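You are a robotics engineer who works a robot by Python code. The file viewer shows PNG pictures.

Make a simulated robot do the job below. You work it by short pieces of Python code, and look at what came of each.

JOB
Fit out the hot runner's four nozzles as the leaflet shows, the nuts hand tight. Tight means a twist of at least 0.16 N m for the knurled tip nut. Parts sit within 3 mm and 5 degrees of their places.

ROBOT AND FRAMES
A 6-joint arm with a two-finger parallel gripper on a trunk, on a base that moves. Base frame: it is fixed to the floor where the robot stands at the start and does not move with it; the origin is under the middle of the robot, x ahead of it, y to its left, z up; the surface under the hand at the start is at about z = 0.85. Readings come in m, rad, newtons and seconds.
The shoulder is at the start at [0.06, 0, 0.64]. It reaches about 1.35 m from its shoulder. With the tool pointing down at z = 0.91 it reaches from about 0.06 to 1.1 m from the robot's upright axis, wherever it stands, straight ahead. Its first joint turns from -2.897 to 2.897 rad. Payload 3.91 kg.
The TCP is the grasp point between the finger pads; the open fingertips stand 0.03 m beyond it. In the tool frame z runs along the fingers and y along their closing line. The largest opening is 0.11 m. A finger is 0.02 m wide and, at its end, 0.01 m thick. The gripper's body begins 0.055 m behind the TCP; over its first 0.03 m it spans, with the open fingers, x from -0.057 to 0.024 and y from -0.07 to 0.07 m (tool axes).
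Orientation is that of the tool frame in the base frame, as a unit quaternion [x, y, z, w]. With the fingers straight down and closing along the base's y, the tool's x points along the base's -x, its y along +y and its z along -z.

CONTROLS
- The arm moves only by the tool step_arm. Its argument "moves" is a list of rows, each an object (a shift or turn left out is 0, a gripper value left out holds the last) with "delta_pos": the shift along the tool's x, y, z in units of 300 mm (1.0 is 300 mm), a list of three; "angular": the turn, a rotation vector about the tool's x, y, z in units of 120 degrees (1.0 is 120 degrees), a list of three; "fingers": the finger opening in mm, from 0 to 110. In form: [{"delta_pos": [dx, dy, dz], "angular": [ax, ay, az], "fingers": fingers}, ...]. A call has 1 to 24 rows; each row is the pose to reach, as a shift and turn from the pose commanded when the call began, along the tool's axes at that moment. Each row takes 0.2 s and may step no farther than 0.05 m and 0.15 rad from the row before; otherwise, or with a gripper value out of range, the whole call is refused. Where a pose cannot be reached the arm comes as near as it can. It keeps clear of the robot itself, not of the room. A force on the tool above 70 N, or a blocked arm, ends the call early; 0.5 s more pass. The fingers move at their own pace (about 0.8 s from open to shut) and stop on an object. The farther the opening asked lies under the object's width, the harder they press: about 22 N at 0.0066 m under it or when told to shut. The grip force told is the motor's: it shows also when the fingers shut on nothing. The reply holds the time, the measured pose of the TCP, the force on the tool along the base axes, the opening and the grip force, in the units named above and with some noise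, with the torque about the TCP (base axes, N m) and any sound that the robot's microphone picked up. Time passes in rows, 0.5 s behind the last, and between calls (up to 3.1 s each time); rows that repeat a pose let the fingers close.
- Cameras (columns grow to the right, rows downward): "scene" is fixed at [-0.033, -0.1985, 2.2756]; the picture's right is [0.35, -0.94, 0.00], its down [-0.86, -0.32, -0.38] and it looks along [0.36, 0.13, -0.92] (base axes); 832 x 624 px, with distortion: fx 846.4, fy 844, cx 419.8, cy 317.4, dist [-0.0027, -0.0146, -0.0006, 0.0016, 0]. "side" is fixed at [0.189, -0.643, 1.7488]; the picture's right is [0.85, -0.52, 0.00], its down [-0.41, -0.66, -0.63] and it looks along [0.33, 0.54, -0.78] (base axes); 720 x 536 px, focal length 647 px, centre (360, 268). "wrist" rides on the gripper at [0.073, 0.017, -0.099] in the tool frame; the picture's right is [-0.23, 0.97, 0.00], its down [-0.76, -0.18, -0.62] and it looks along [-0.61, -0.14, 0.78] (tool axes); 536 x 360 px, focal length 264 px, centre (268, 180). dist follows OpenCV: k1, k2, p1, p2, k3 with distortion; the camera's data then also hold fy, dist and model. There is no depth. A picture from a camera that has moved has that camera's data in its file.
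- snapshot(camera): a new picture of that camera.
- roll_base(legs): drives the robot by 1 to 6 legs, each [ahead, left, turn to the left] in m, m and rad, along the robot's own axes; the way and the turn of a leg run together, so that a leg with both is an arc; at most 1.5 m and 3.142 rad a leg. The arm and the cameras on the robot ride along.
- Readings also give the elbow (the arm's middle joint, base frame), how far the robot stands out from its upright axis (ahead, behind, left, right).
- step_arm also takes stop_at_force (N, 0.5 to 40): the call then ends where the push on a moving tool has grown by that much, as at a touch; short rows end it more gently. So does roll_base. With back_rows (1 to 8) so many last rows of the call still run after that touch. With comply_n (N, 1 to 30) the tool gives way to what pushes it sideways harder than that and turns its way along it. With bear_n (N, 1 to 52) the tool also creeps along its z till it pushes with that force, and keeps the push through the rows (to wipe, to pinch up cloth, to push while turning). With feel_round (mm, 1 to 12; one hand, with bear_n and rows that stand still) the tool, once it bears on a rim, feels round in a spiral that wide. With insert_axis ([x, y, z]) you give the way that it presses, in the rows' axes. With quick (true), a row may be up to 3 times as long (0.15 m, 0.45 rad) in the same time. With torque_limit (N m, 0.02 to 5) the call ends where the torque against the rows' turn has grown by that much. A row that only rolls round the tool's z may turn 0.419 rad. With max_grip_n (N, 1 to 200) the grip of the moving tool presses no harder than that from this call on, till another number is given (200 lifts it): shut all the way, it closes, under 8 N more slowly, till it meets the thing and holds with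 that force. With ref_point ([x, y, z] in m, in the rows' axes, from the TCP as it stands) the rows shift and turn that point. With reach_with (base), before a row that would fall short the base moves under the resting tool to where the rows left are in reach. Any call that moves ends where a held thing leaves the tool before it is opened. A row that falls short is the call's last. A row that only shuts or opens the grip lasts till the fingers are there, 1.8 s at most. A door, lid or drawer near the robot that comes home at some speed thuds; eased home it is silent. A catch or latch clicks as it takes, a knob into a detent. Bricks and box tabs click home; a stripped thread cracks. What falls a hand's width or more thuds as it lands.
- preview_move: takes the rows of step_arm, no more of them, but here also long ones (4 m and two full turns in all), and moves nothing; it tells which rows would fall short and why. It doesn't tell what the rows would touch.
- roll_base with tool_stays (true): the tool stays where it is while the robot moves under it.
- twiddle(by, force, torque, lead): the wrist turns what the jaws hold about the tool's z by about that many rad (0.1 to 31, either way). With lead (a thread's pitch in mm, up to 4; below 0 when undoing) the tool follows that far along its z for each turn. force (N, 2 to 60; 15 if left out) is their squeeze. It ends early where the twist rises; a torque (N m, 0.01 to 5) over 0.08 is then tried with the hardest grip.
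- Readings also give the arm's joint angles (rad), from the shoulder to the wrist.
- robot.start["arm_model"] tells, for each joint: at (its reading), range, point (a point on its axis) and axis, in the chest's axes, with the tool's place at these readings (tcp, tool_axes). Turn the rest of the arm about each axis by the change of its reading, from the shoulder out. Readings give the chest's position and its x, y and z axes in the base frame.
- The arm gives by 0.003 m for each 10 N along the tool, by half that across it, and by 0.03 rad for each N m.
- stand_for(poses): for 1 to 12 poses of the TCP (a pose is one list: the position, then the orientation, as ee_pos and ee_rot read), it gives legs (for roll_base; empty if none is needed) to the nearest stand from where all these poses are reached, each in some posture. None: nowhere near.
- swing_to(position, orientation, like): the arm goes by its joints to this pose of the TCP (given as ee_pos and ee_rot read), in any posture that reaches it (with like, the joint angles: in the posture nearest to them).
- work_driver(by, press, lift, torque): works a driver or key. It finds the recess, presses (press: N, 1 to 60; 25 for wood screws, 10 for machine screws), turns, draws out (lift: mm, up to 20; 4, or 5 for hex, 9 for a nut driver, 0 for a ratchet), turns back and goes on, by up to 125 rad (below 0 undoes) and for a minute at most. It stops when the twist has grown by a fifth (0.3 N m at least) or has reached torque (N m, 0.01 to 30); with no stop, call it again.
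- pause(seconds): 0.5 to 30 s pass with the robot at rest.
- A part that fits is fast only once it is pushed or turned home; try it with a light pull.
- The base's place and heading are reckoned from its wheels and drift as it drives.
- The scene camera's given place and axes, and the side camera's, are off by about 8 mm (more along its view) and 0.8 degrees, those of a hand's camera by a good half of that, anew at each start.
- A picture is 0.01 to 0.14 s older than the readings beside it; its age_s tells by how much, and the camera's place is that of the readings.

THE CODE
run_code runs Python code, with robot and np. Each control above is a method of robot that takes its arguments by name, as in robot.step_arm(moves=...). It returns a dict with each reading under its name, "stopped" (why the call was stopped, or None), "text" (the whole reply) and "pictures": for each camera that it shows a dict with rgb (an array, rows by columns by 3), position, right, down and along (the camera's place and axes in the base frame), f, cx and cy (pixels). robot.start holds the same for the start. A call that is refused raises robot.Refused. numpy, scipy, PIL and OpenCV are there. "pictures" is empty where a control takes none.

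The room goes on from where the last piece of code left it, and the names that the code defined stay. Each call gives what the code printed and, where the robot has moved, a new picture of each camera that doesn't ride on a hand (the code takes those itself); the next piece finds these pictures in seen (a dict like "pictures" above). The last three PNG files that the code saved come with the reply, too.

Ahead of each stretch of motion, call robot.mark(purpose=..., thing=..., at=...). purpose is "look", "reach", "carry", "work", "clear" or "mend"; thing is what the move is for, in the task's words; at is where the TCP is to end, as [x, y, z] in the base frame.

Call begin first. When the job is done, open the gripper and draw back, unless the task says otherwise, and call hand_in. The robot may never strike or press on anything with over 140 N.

Request:
begin()

```text
The code runs in /workdir/runs/start0.
time_s: 0.0
ee_pos: [0.5855, 0.1008, 1.213]
ee_rot: [0.001, 1.0, 0.001, -0.001]
contact_force: [-0.1, 0.4, -1.0]
torque: [0.01, 0.0, 0.0]
opening: 0.1102
grasp_force: 0.1
joint angles: [-0.19, -0.054, 0.0, 1.365, 0.002, 1.829, 0.19]
elbow: [0.0725, 0.0023, 1.2287]
robot x, y, heading: [-0.0006, 0.0033, 0.003]
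stands out: [0.699, 0.305, 0.305, 0.305]
chest position: [0.0611, -0.0004, 0.6399]
chest axes: [[1.0, 0.0, -0.0026], [0.0, 1.0, -0.0003], [0.0026, 0.0003, 1.0]]
at 0 s; pictures: scene, side
```

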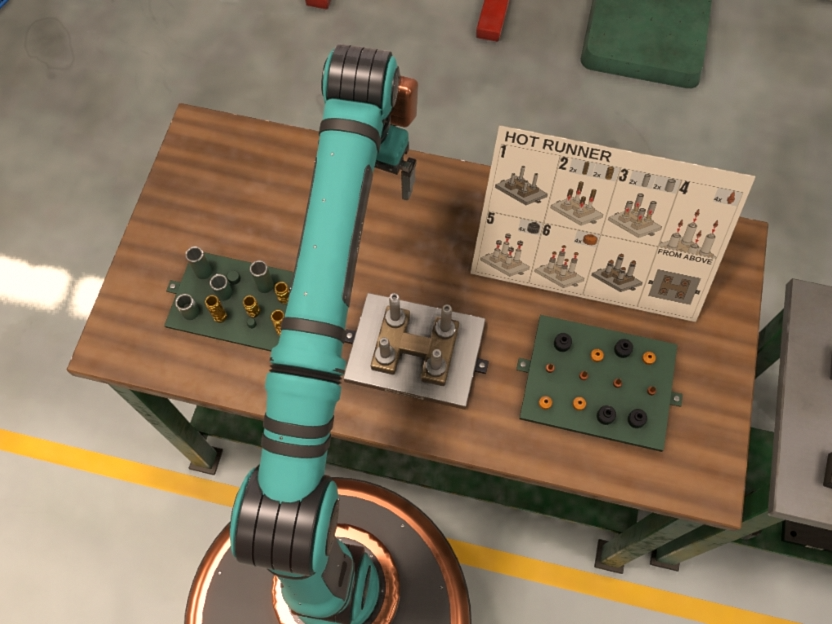

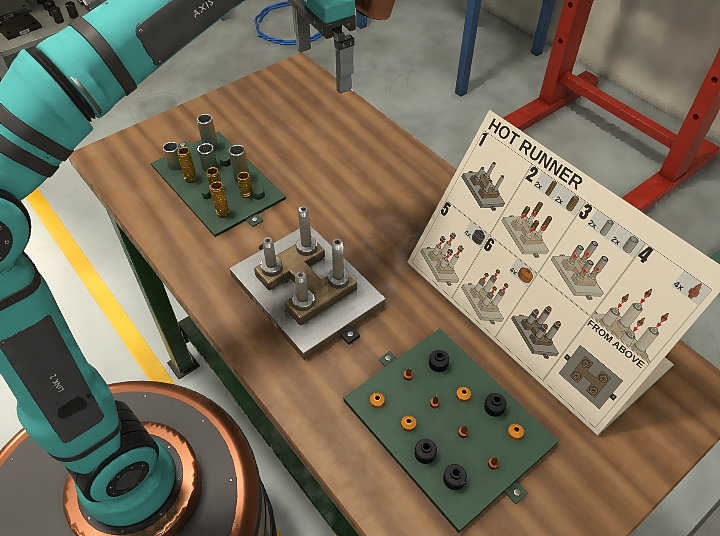

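```python
from PIL import Image
import cv2, os
print(robot.start.keys())
print(robot.start['arm_model'])
for k,v in robot.start['pictures'].items():
    print(k,{a:b for a,b in v.items() if a!='rgb'})
def crop(img,box,s,name):
    im=Image.fromarray(img).crop(box); im=im.resize((int(im.width*s),int(im.height*s)),Image.LANCZOS); im.save(name)
sc=robot.start['pictures']['scene']; sd=robot.start['pictures']['side']
crop(sc['rgb'],(460,115,770,330),4.5,'a.png')
crop(sd['rgb'],(400,100,720,440),4,'b.png')
r=robot.snapshot(camera='wrist')
print(r.keys()); print(r['text'])
w=r['pictures']['wrist']; print({a:b for a,b in w.items() if a!='rgb'})
crop(w['rgb'],(0,0,536,360),2,'c.png')
print(os.listdir('.'))
```

```text
dict_keys(['stopped', 'text', 'time_s', 'ee_pos', 'ee_rot', 'contact_force', 'torque', 'opening', 'grasp_force', 'joint angles', 'elbow', 'robot x, y, heading', 'stands out', 'chest position', 'chest axes', 'pictures', 'arm_model'])
{'at': [-0.19059, -0.05393, 0.0, 1.36467, 0.00105, 1.82841, 0.19111], 'range': [[-2.86234, 2.86234], [-1.46608, 2.05949], [0.0, 0.0], [0.03491, 2.56563], [-2.86234, 2.86234], [-2.00713, 2.00713], [-3.00197, 3.00197]], 'point': [[-0.0013, -0.0002, -0.1493], [-0.0017, -0.0002, 0.0007], [-0.0116, -0.0021, 0.1782], [0.0107, 0.0023, 0.5951], [0.1649, 0.032, 0.6853], [0.5177, 0.1001, 0.782], [0.5181, 0.1002, 0.712]], 'axis': [[0.0026, 0.0003, -1.0], [-0.1894, 0.9819, -0.0002], [0.0, 0.0, 0.0], [-0.1894, 0.9819, -0.0002], [0.9482, 0.1829, 0.2598], [-0.1896, 0.9819, 0.0008], [0.0049, 0.0018, -1.0]], 'slides': [False, False, False, False, False, False, False], 'tcp': [0.5187, 0.1005, 0.577], 'tool_axes': [[-1.0, 0.0003, -0.0049], [0.0003, 1.0, 0.0018], [0.0049, 0.0018, -1.0]]}
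scene {'position': array([-0.033 , -0.1985,  2.2756]), 'right': array([ 0.35  , -0.9367,  0.    ]), 'down': array([-0.865 , -0.3232, -0.3839]), 'along': array([ 0.3596,  0.1344, -0.9234]), 'f': 846.4, 'cx': 419.8, 'cy': 317.4, 'fy': 844.0, 'dist': array([-0.0027, -0.0146, -0.0006,  0.0016,  0.    ]), 'model': 'radial', 'age_s': 0.032}
wrist {'position': array([0.5115, 0.1176, 1.3116]), 'right': array([2.273e-01, 9.738e-01, 6.000e-04]), 'down': array([ 0.762 , -0.1782,  0.6225]), 'along': array([ 0.6064, -0.1411, -0.7825]), 'f': 264.3, 'cx': 268.0, 'cy': 180.0, 'age_s': 0.029}
side {'position': array([ 0.189 , -0.643 ,  1.7488]), 'right': array([ 0.8523, -0.523 ,  0.    ]), 'down': array([-0.4066, -0.6626, -0.629 ]), 'along': array([ 0.329 ,  0.5361, -0.7774]), 'f': 646.6, 'cx': 360.0, 'cy': 268.0, 'age_s': 0.034}
dict_keys(['stopped', 'text', 'taken', 'pictures'])
taken
{'position': array([0.5115, 0.1176, 1.3116]), 'right': array([2.273e-01, 9.738e-01, 6.000e-04]), 'down': array([ 0.762 , -0.1782,  0.6225]), 'along': array([ 0.6064, -0.1411, -0.7825]), 'f': 264.3, 'cx': 268.0, 'cy': 180.0, 'age_s': 0.029}
['now.json', '.link', '.new', 'a.png', '.mark', 'c.png', '.shown', 'printed.txt', 'pics', 'b.png']
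at 0 s; pictures: a.png, b.png, c.png
```

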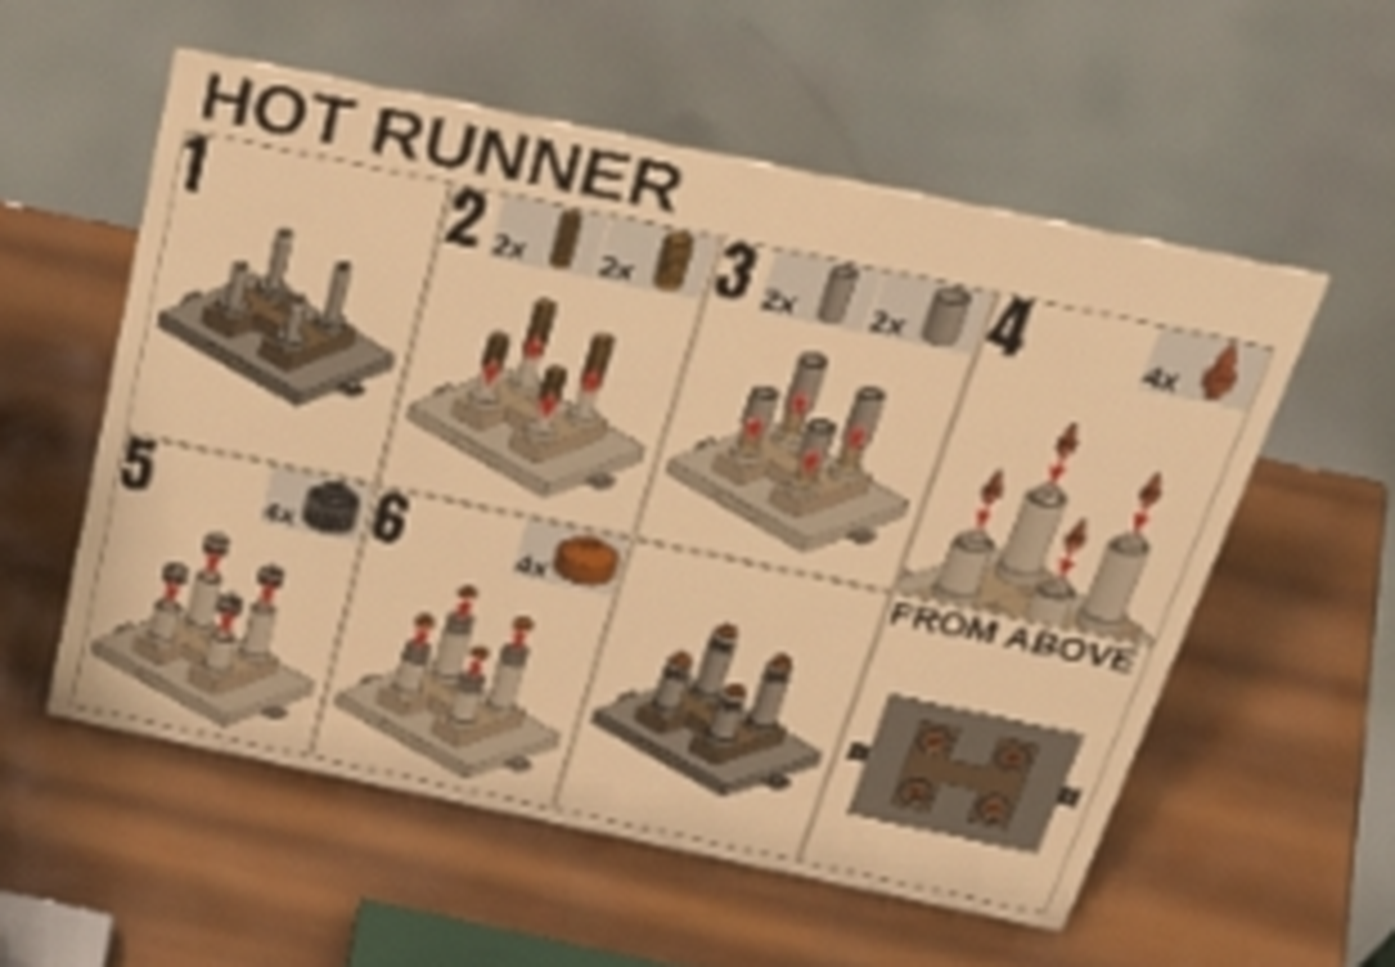

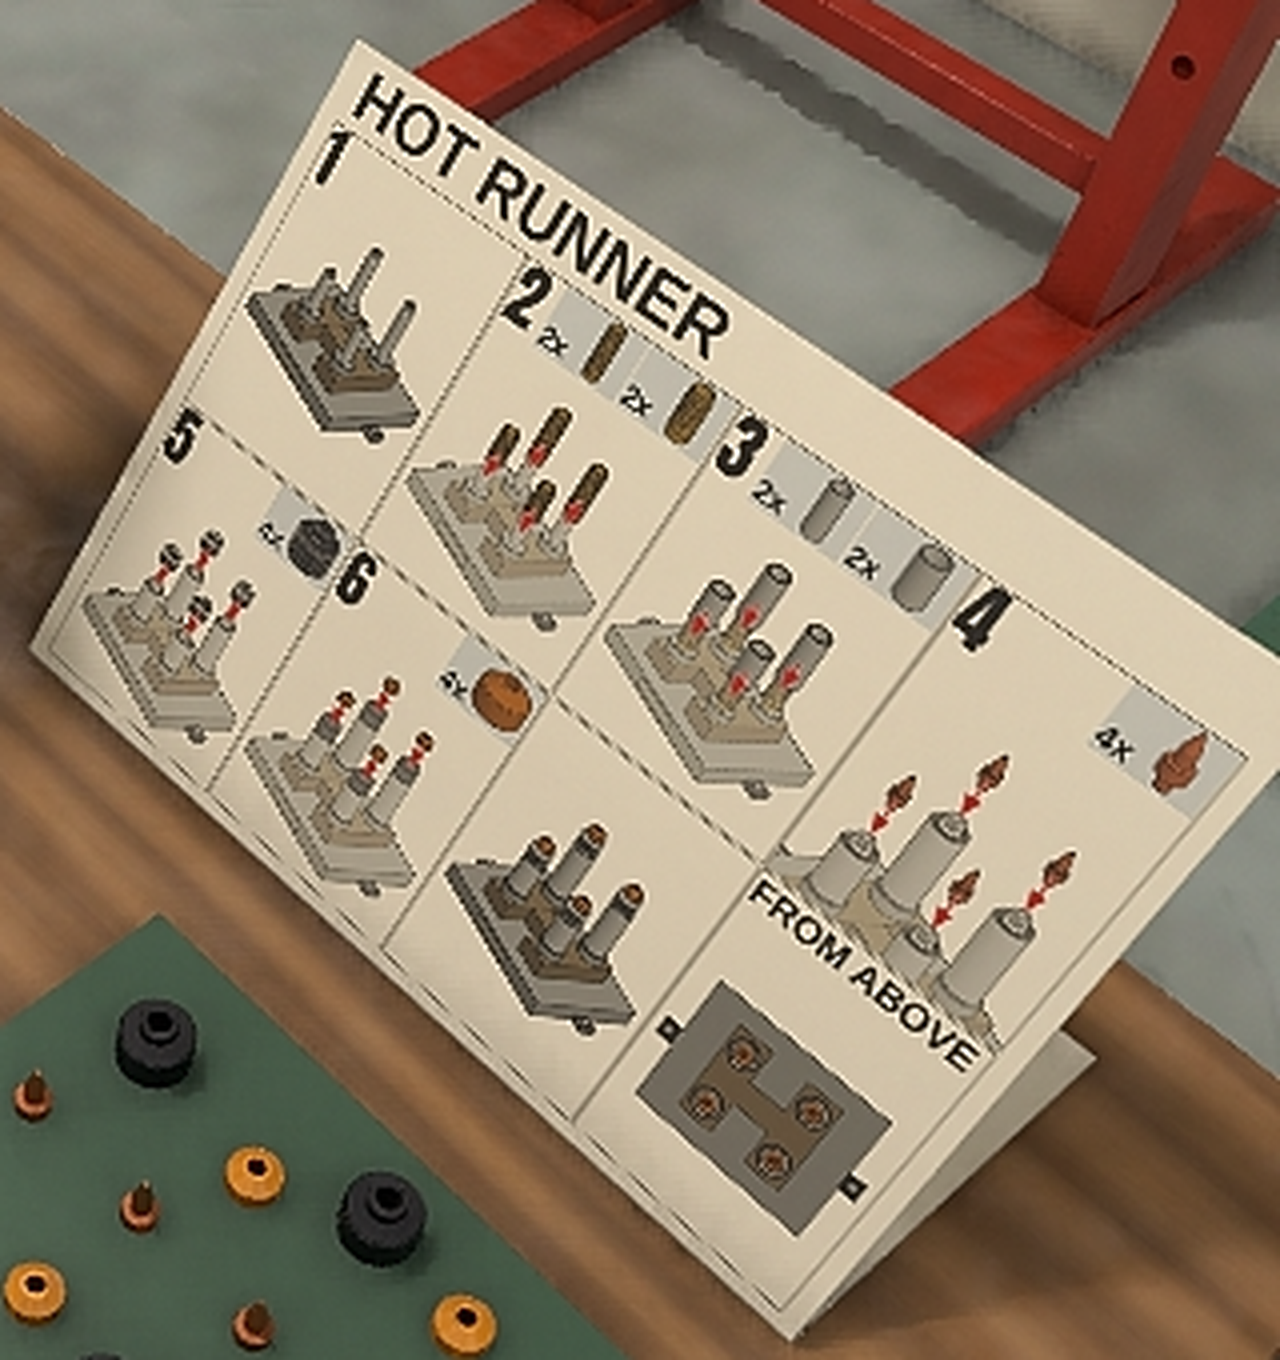

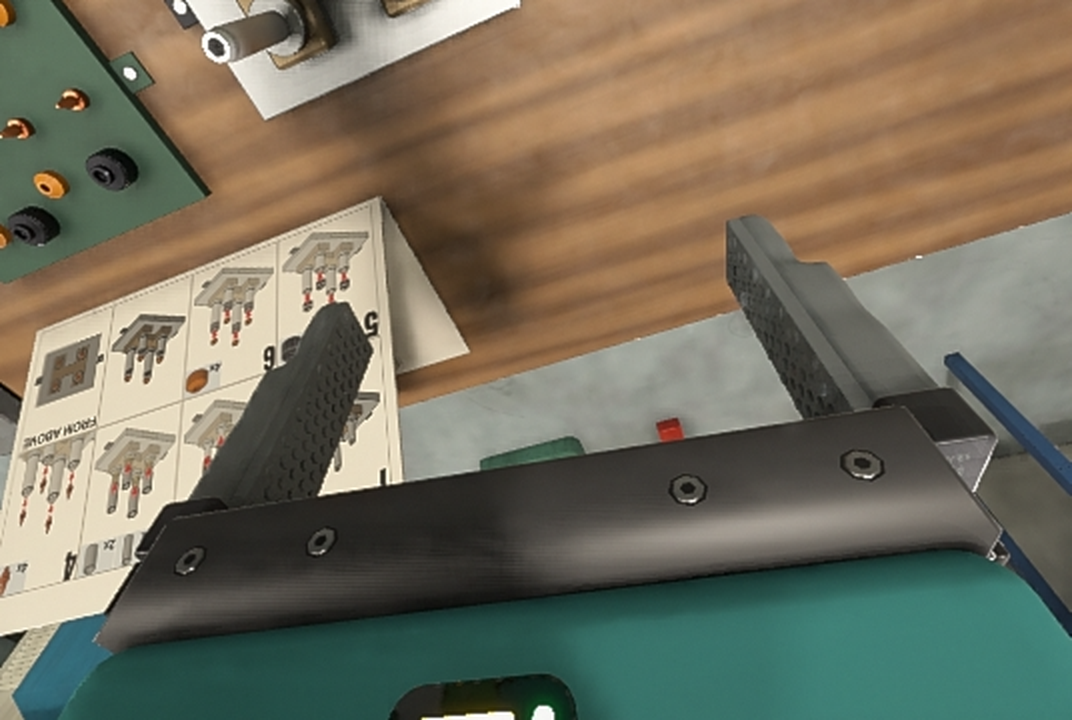

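```python
def avgshot(cam,n=8):
    ims=[];
    for i in range(n):
        p=robot.snapshot(camera=cam)['pictures'][cam]; ims.append(p['rgb'].astype(float))
    p=dict(p); p['rgb']=np.clip(np.mean(ims,0),0,255).round().astype(np.uint8); return p
sc=avgshot('scene'); sd=avgshot('side'); w0=avgshot('wrist')
crop(sd['rgb'],(140,100,300,245),8,'a.png')
crop(sd['rgb'],(220,195,400,365),7,'b.png')
crop(sd['rgb'],(335,320,570,536),5.5,'c.png')
```

```text
at 0 s; pictures: a.png, b.png, c.png
```

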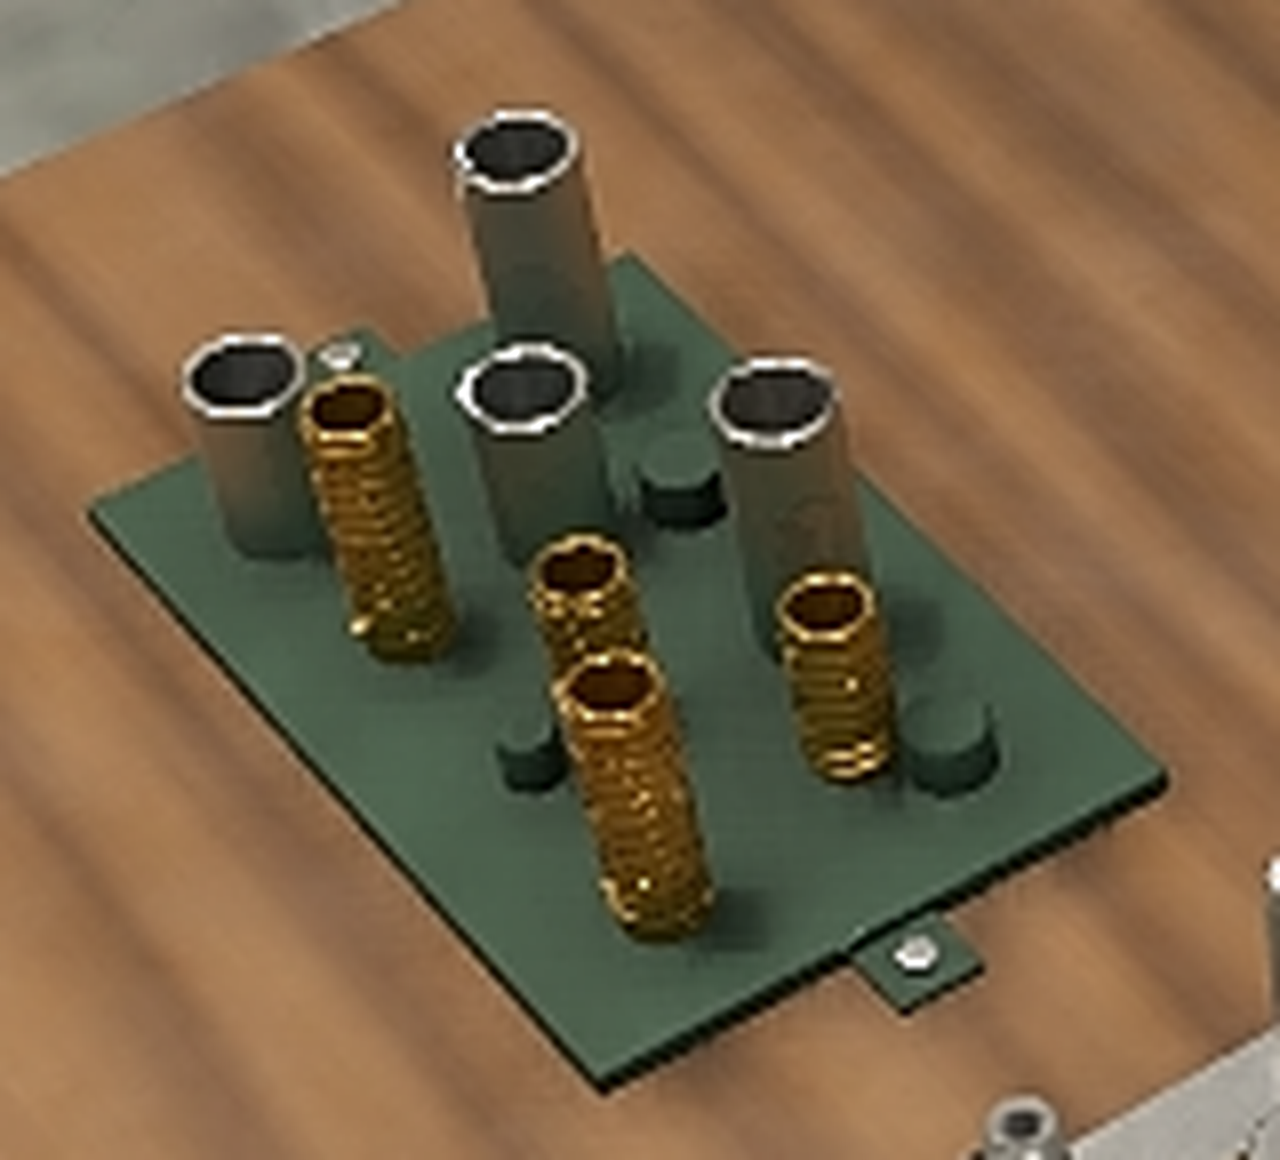

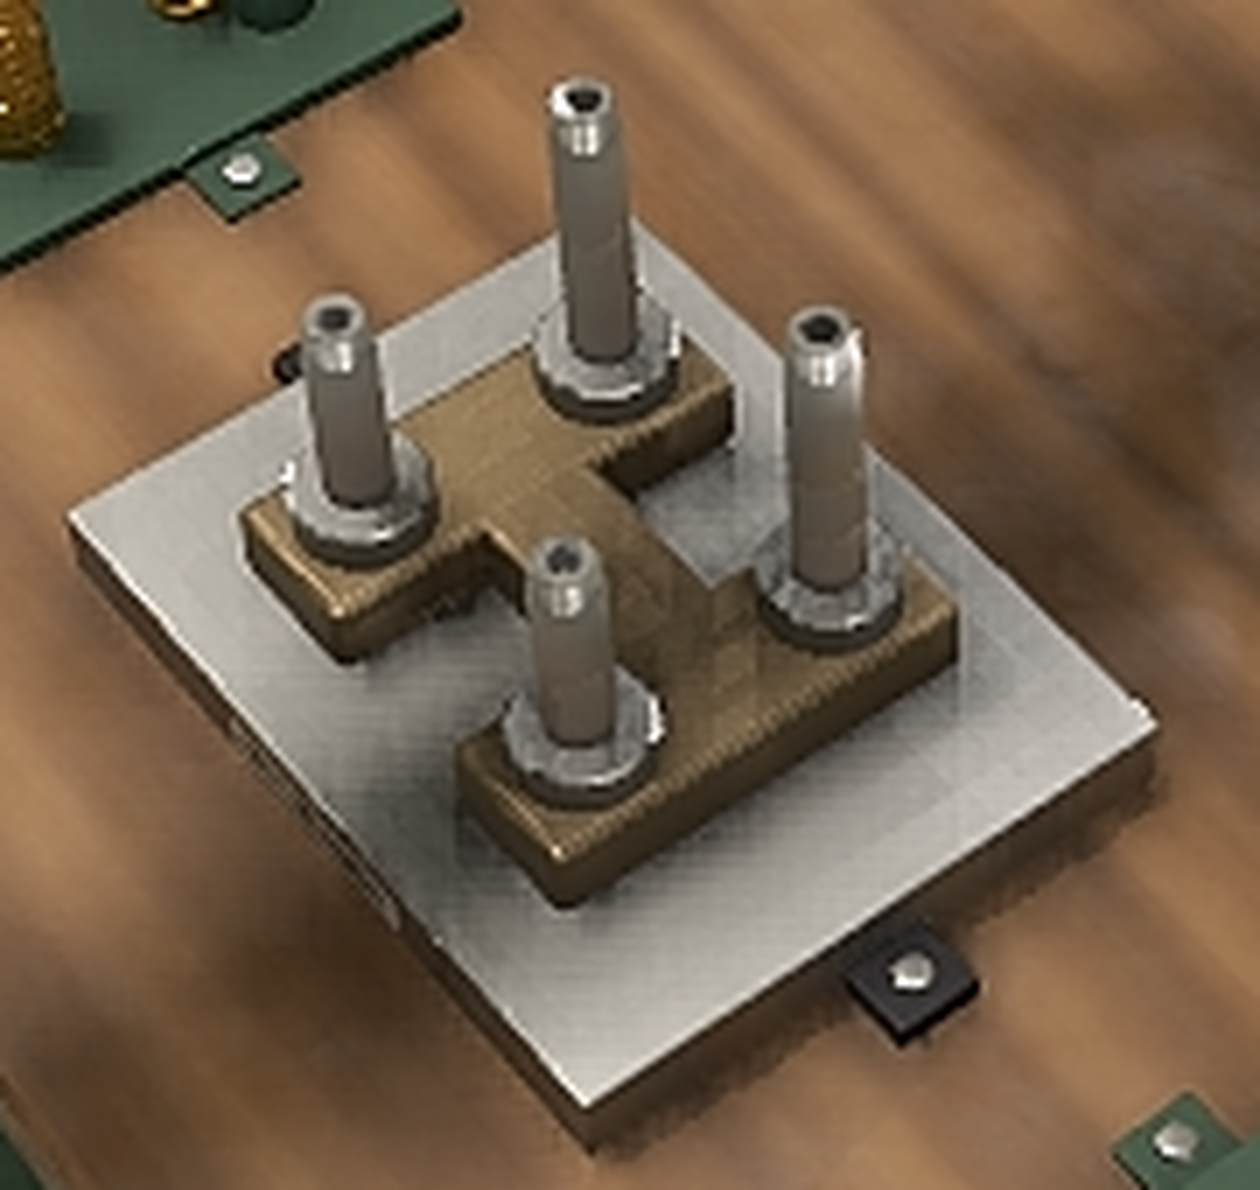

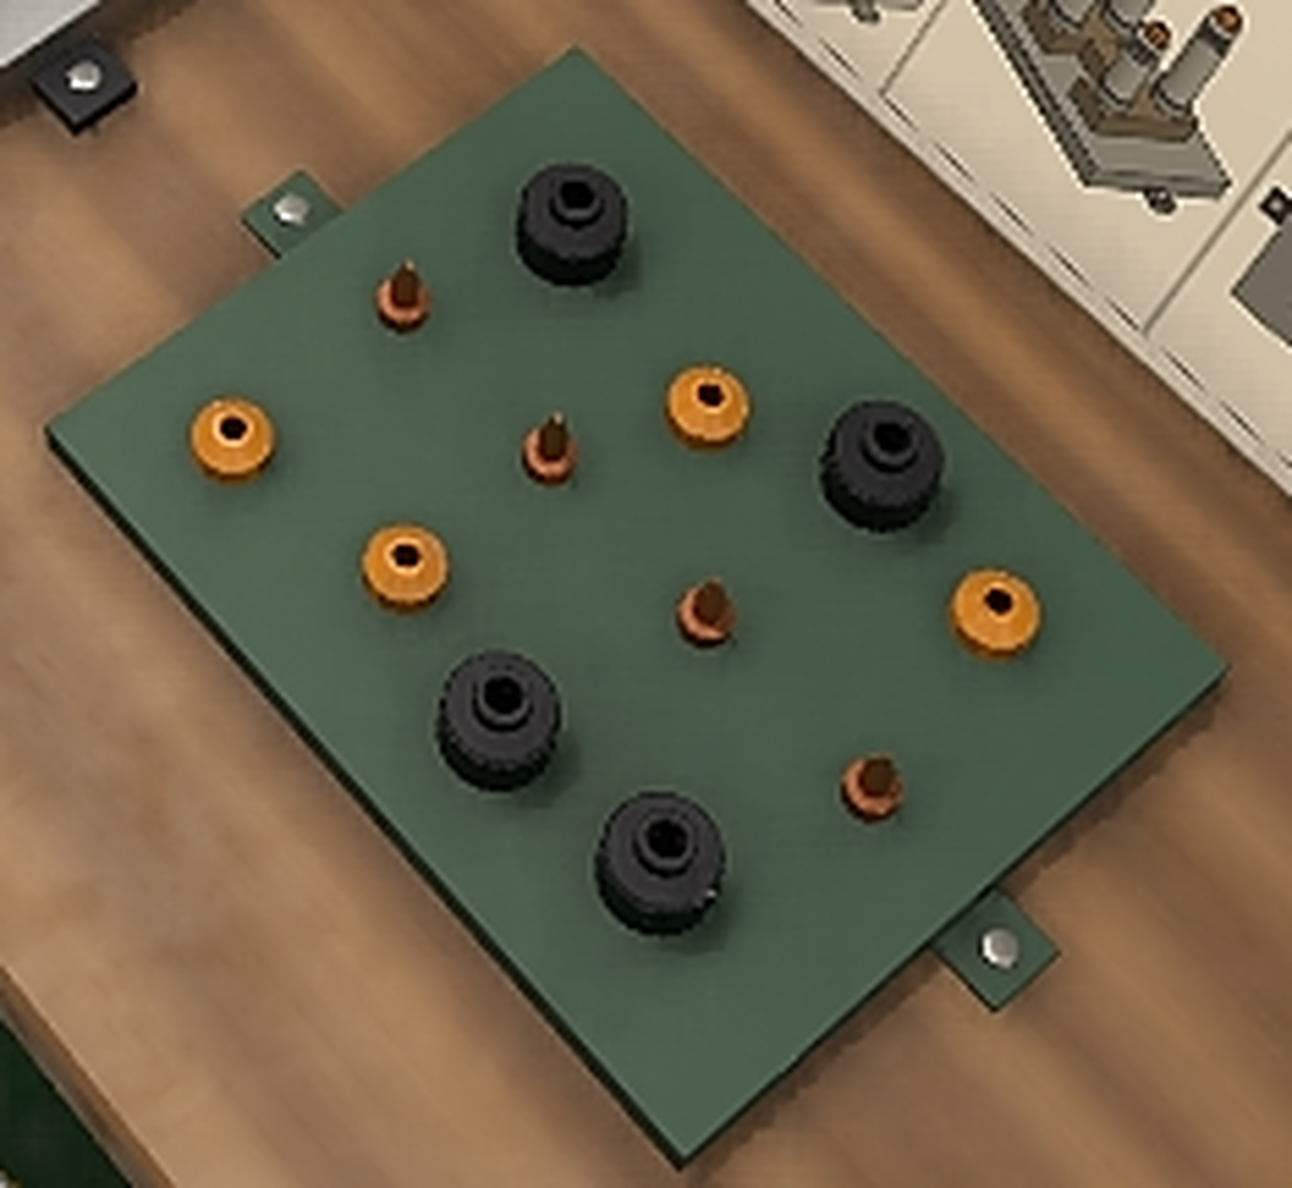

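```python
crop(sc['rgb'],(155,235,305,360),8,'a.png')
crop(sc['rgb'],(335,280,500,415),8,'b.png')
crop(sc['rgb'],(510,305,695,460),7,'c.png')
```

```text
at 0 s; pictures: a.png, b.png, c.png
```

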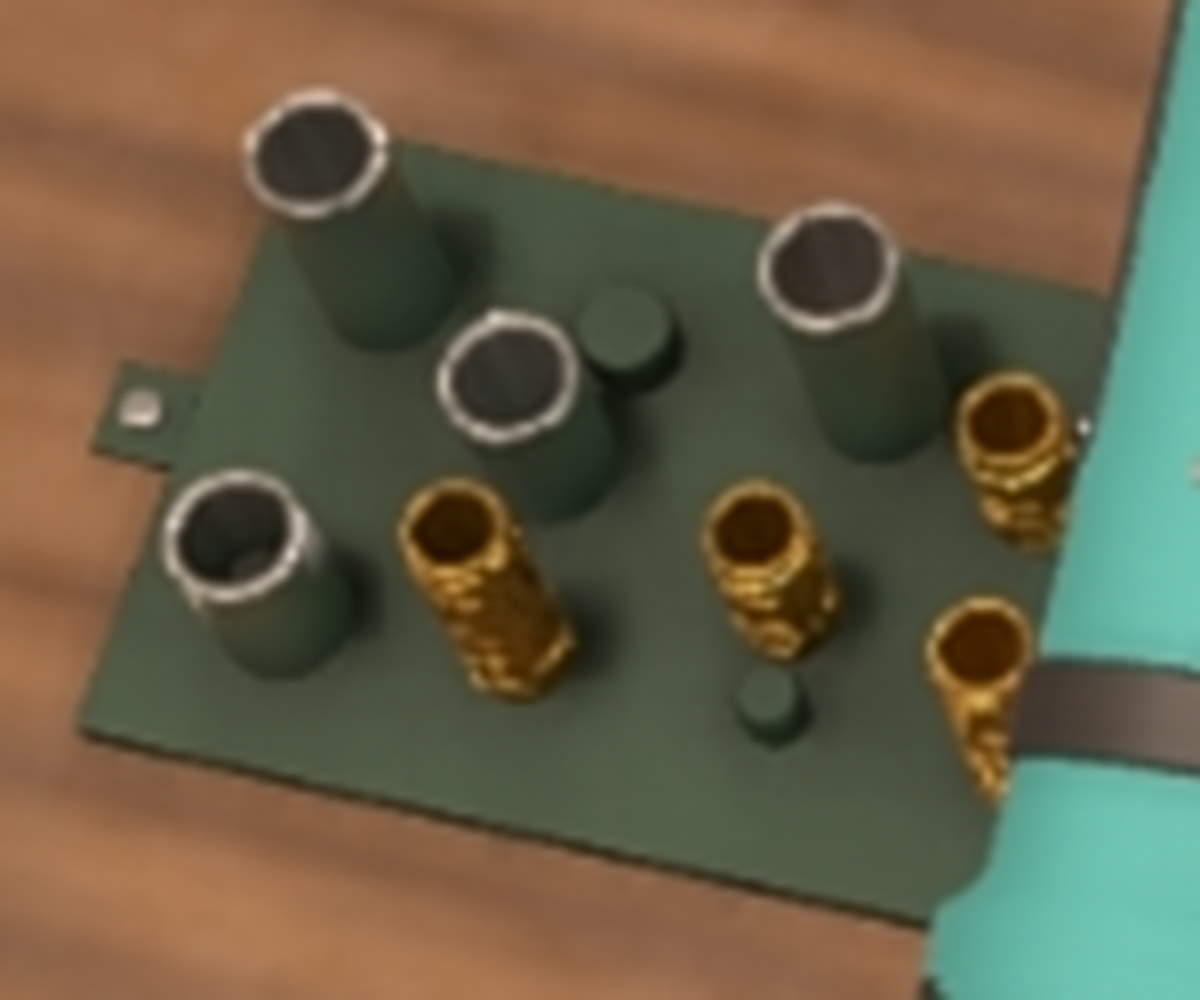

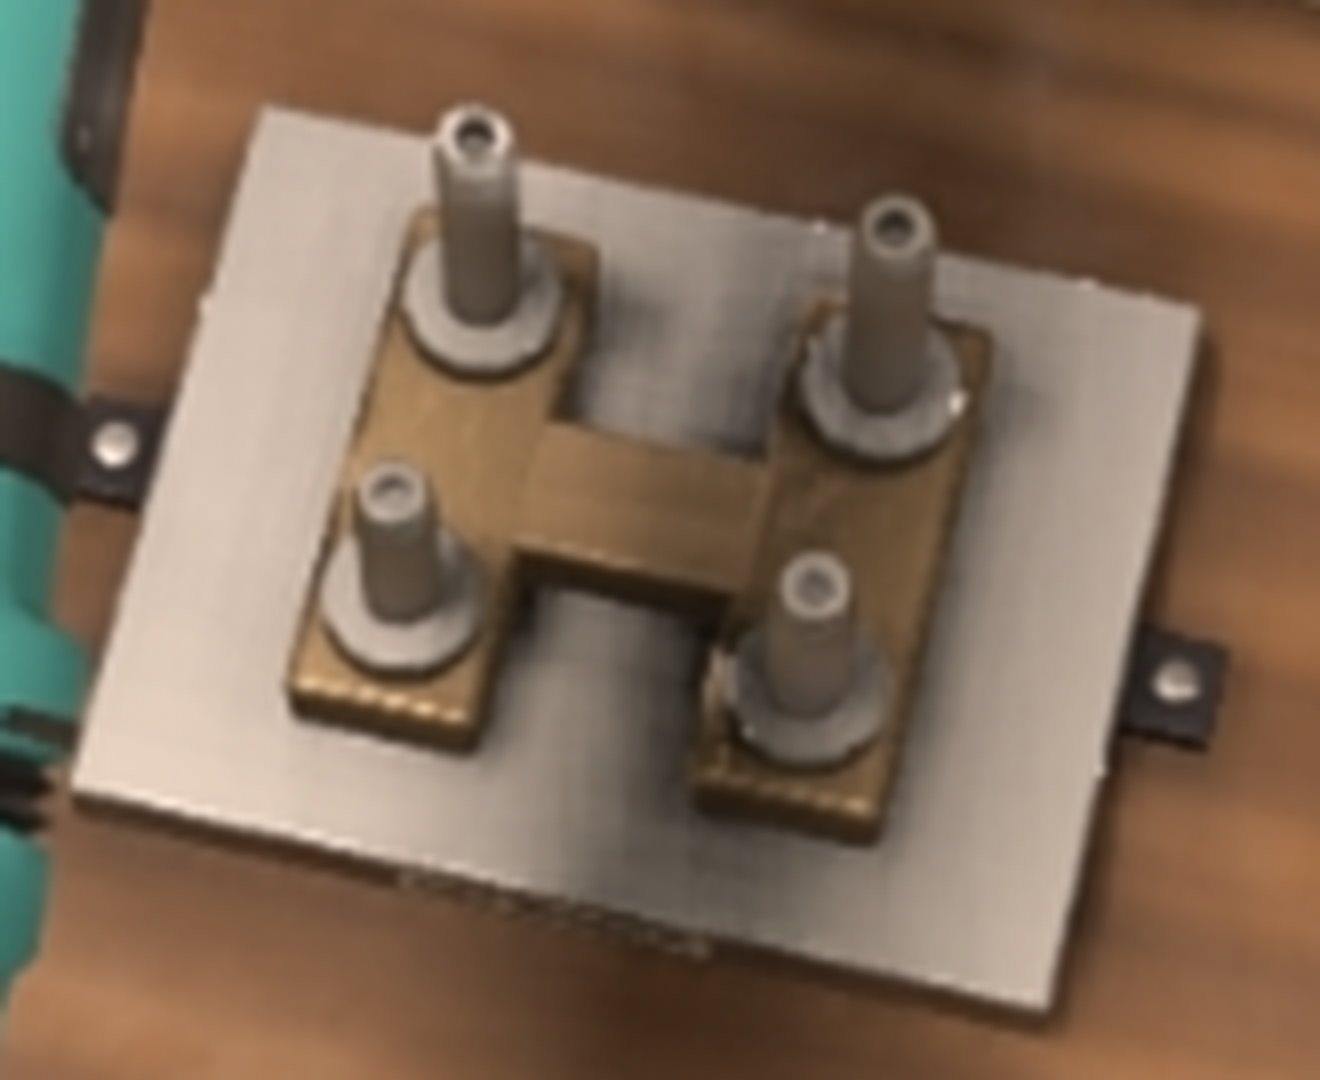

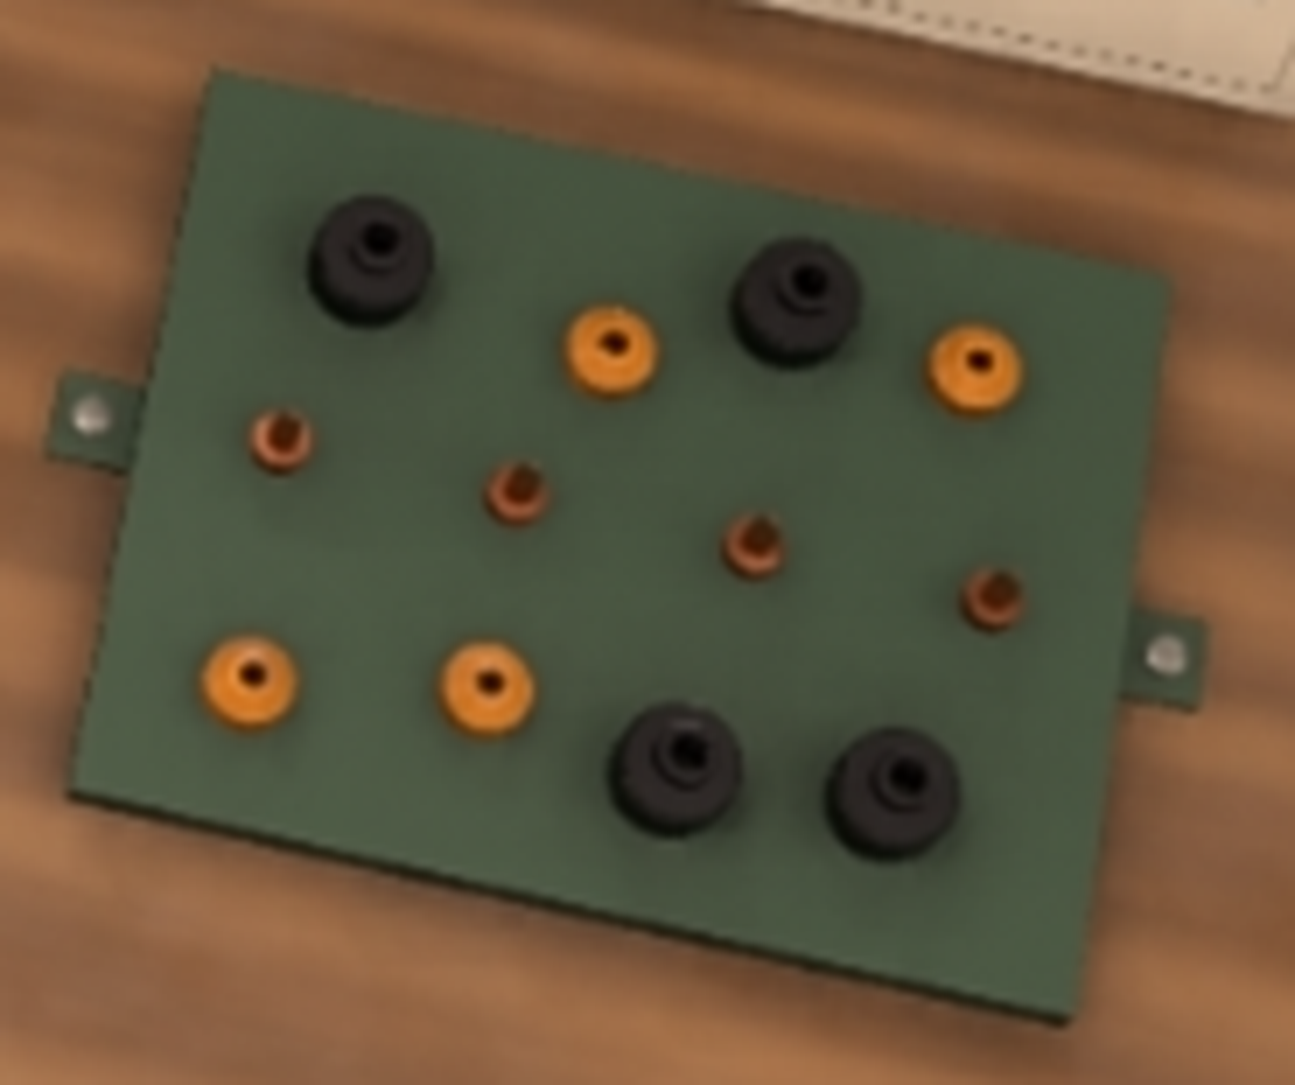

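```python
from scipy.spatial.transform import Rotation as Rot
from scipy.optimize import least_squares
np.set_printoptions(precision=4,suppress=True,linewidth=160)
def cv(box,s,d): return {k:(box[0]+v[0]/s,box[1]+v[1]/s) for k,v in d.items()}
o_sd={};o_sc={}
o_sd.update(cv((140,100),8,dict(S1=(516,151),S2=(245,376),S3=(523,389),S4=(774,402),H1=(348,405),H2=(580,568),H3=(826,605),H4=(609,686),A_nl=(88,508),A_fl=(630,254),A_fr=(1168,772),A_nr=(601,1078),A_sl=(339,355),A_sr=(916,952))))
o_sc.update(cv((155,235),8,dict(S1=(316,152),S2=(236,535),S3=(508,376),S4=(828,267),H1=(455,526),H2=(755,529),H3=(1010,419),H4=(980,645),A_nl=(80,730),A_sl=(141,408))))
o_sd.update(cv((220,195),7,dict(N1=(583,98),N2=(820,328),N3=(335,317),N4=(562,556),P_nl=(68,516),P_fr=(1158,722),P_nr=(587,1106),P_sr=(912,971))))
o_sc.update(cv((335,280),8,dict(N1=(476,135),N2=(897,227),N3=(392,491),N4=(816,585),P_nl=(73,790),P_fl=(265,105),P_fr=(1199,312),P_nr=(1050,1008),P_sl=(115,444),P_sr=(1178,681))))
o_sd.update(cv((335,320),5.5,dict(K1=(575,194),K2=(890,437),K3=(502,694),K4=(667,838),C1=(710,394),C2=(998,599),C3=(232,428),C4=(406,555),T1=(403,303),T2=(549,458),T3=(705,617),T4=(871,790),B_fl=(577,45),B_fr=(1230,664),B_nr=(681,1157),B_nl=(46,428),B_sl=(291,208),B_sr=(999,946))))
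o_sc.update(cv((510,305),7,dict(K1=(379,238),K2=(808,281),K3=(687,750),K4=(906,777),C1=(615,343),C2=(980,360),C3=(253,674),C4=(491,682),T1=(281,440),T2=(517,493),T3=(754,545),T4=(993,599),B_fl=(214,68),B_fr=(1172,281),B_nr=(1070,1015),B_nl=(68,790),B_sl=(92,413),B_sr=(1166,655))))
o_sc.update(cv((460,115),4.5,dict(L_tl=(176,47),L_tr=(1330,275),L_bl=(47,713),L_br=(1061,930))))
o_sd.update(cv((400,100),4,dict(L_tl=(358,39),L_bl=(30,650),L_br=(792,1340))))
def camR(p): 
    M=np.array([p['right'],p['down'],p['along']]).T
    U,_,Vt=np.linalg.svd(M); return U@Vt
def proj0(X,pos,R,p):
    X=np.atleast_2d(X); c=(X-pos)@R; x=c[:,0]/c[:,2]; y=c[:,1]/c[:,2]
    if 'dist' in p:
        k1,k2,p1,p2,k3=p['dist']; r2=x*x+y*y; rad=1+k1*r2+k2*r2**2+k3*r2**3
        x,y=x*rad+2*p1*x*y+p2*(r2+2*x*x), y*rad+p1*(r2+2*y*y)+2*p2*x*y
    return np.c_[p['f']*x+p['cx'],p.get('fy',p['f'])*y+p['cy']]
for k in o_sd:
    if k in o_sc:
        f=lambda X: np.r_[proj0(X,sc['position'],camR(sc),sc)[0]-o_sc[k],proj0(X,sd['position'],camR(sd),sd)[0]-o_sd[k]]
        s=least_squares(f,[.4,0,.9]); print(k,s.x,s.fun.round(1))
crop(w0['rgb'],(0,0,280,180),5,'a.png')
```

```text
S1 [0.4704 0.4195 0.9229] [ 0.4 -1.2 -1.1  0.9]
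S2 [0.3872 0.4053 0.8974] [ 0.3 -1.1 -0.9  0.8]
S3 [0.4445 0.3661 0.896 ] [ 0.3 -1.1 -1.   0.8]
S4 [0.4862 0.3012 0.9201] [ 0.5 -1.5 -1.4  1.1]
H1 [0.3981 0.3499 0.9237] [ 0.3 -1.2 -1.   0.8]
H2 [0.4302 0.2982 0.8958] [ 0.4 -1.4 -1.2  1. ]
H3 [0.4753 0.2562 0.895 ] [ 0.4 -1.5 -1.2  1. ]
H4 [0.4138 0.2321 0.9195] [ 0.3 -1.2 -1.   0.8]
A_nl [0.3457 0.4384 0.8482] [ 0.2 -0.9 -0.8  0.7]
A_sl [0.4236 0.4626 0.8469] [ 0.2 -0.9 -0.8  0.7]
N1 [0.4968 0.0435 0.9779] [ 0.7 -2.2 -1.8  1.4]
N2 [ 0.5093 -0.0461  0.9753] [ 0.8 -2.4 -1.9  1.5]
N3 [0.4249 0.0358 0.9502] [ 0.5 -2.  -1.6  1.3]
N4 [ 0.4368 -0.0546  0.9494] [ 0.6 -2.1 -1.6  1.3]
P_nl [0.3666 0.0931 0.8537] [ 0.3 -1.6 -1.2  1.1]
P_fr [ 0.5674 -0.1029  0.8479] [ 0.9 -2.8 -2.2  1.7]
P_nr [ 0.3975 -0.1253  0.8468] [ 0.4 -1.9 -1.3  1.2]
P_sr [ 0.4838 -0.1266  0.8357] [ 0.6 -2.1 -1.5  1.3]
K1 [ 0.5753 -0.2495  0.8596] [ 1.  -2.8 -2.   1.6]
K2 [ 0.6056 -0.3562  0.8543] [ 1.2 -3.2 -2.3  1.8]
K3 [ 0.4729 -0.3606  0.8521] [ 0.6 -2.4 -1.6  1.3]
K4 [ 0.4874 -0.414   0.8484] [ 0.8 -2.9 -1.8  1.6]
C1 [ 0.5764 -0.3153  0.8427] [ 1.  -3.  -2.2  1.7]
C2 [ 0.6068 -0.4051  0.8393] [ 1.2 -3.3 -2.3  1.8]
C3 [ 0.4562 -0.254   0.8441] [ 0.5 -2.1 -1.5  1.3]
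C4 [ 0.4765 -0.3108  0.8421] [ 0.6 -2.5 -1.7  1.4]
T1 [ 0.5221 -0.2426  0.836 ] [ 0.7 -2.4 -1.7  1.4]
T2 [ 0.5309 -0.3037  0.8322] [ 0.7 -2.4 -1.6  1.3]
T3 [ 0.5399 -0.3647  0.8301] [ 0.8 -2.6 -1.8  1.5]
T4 [ 0.5491 -0.4262  0.8263] [ 0.9 -2.8 -1.9  1.5]
B_fl [ 0.6173 -0.1958  0.8348] [ 1.1 -2.9 -2.2  1.7]
B_fr [ 0.6545 -0.4492  0.8242] [ 1.7 -4.1 -2.9  2.2]
B_nr [ 0.453  -0.4736  0.8132] [ 0.5 -2.2 -1.3  1.2]
B_nl [ 0.4154 -0.2199  0.8294] [ 0.4 -2.  -1.4  1.2]
B_sl [ 0.5148 -0.1949  0.828 ] [ 0.6 -2.2 -1.6  1.3]
B_sr [ 0.5563 -0.474   0.812 ] [ 1.  -3.1 -2.   1.7]
L_tl [ 0.7999 -0.0313  1.1047] [ 2.2 -3.6 -3.4  2.1]
L_bl [ 0.6527 -0.0464  0.832 ] [ 1.  -2.5 -2.1  1.6]
L_br [ 0.7166 -0.4719  0.8155] [ 1.9 -4.  -3.   2.1]
at 0 s; pictures: a.png
```

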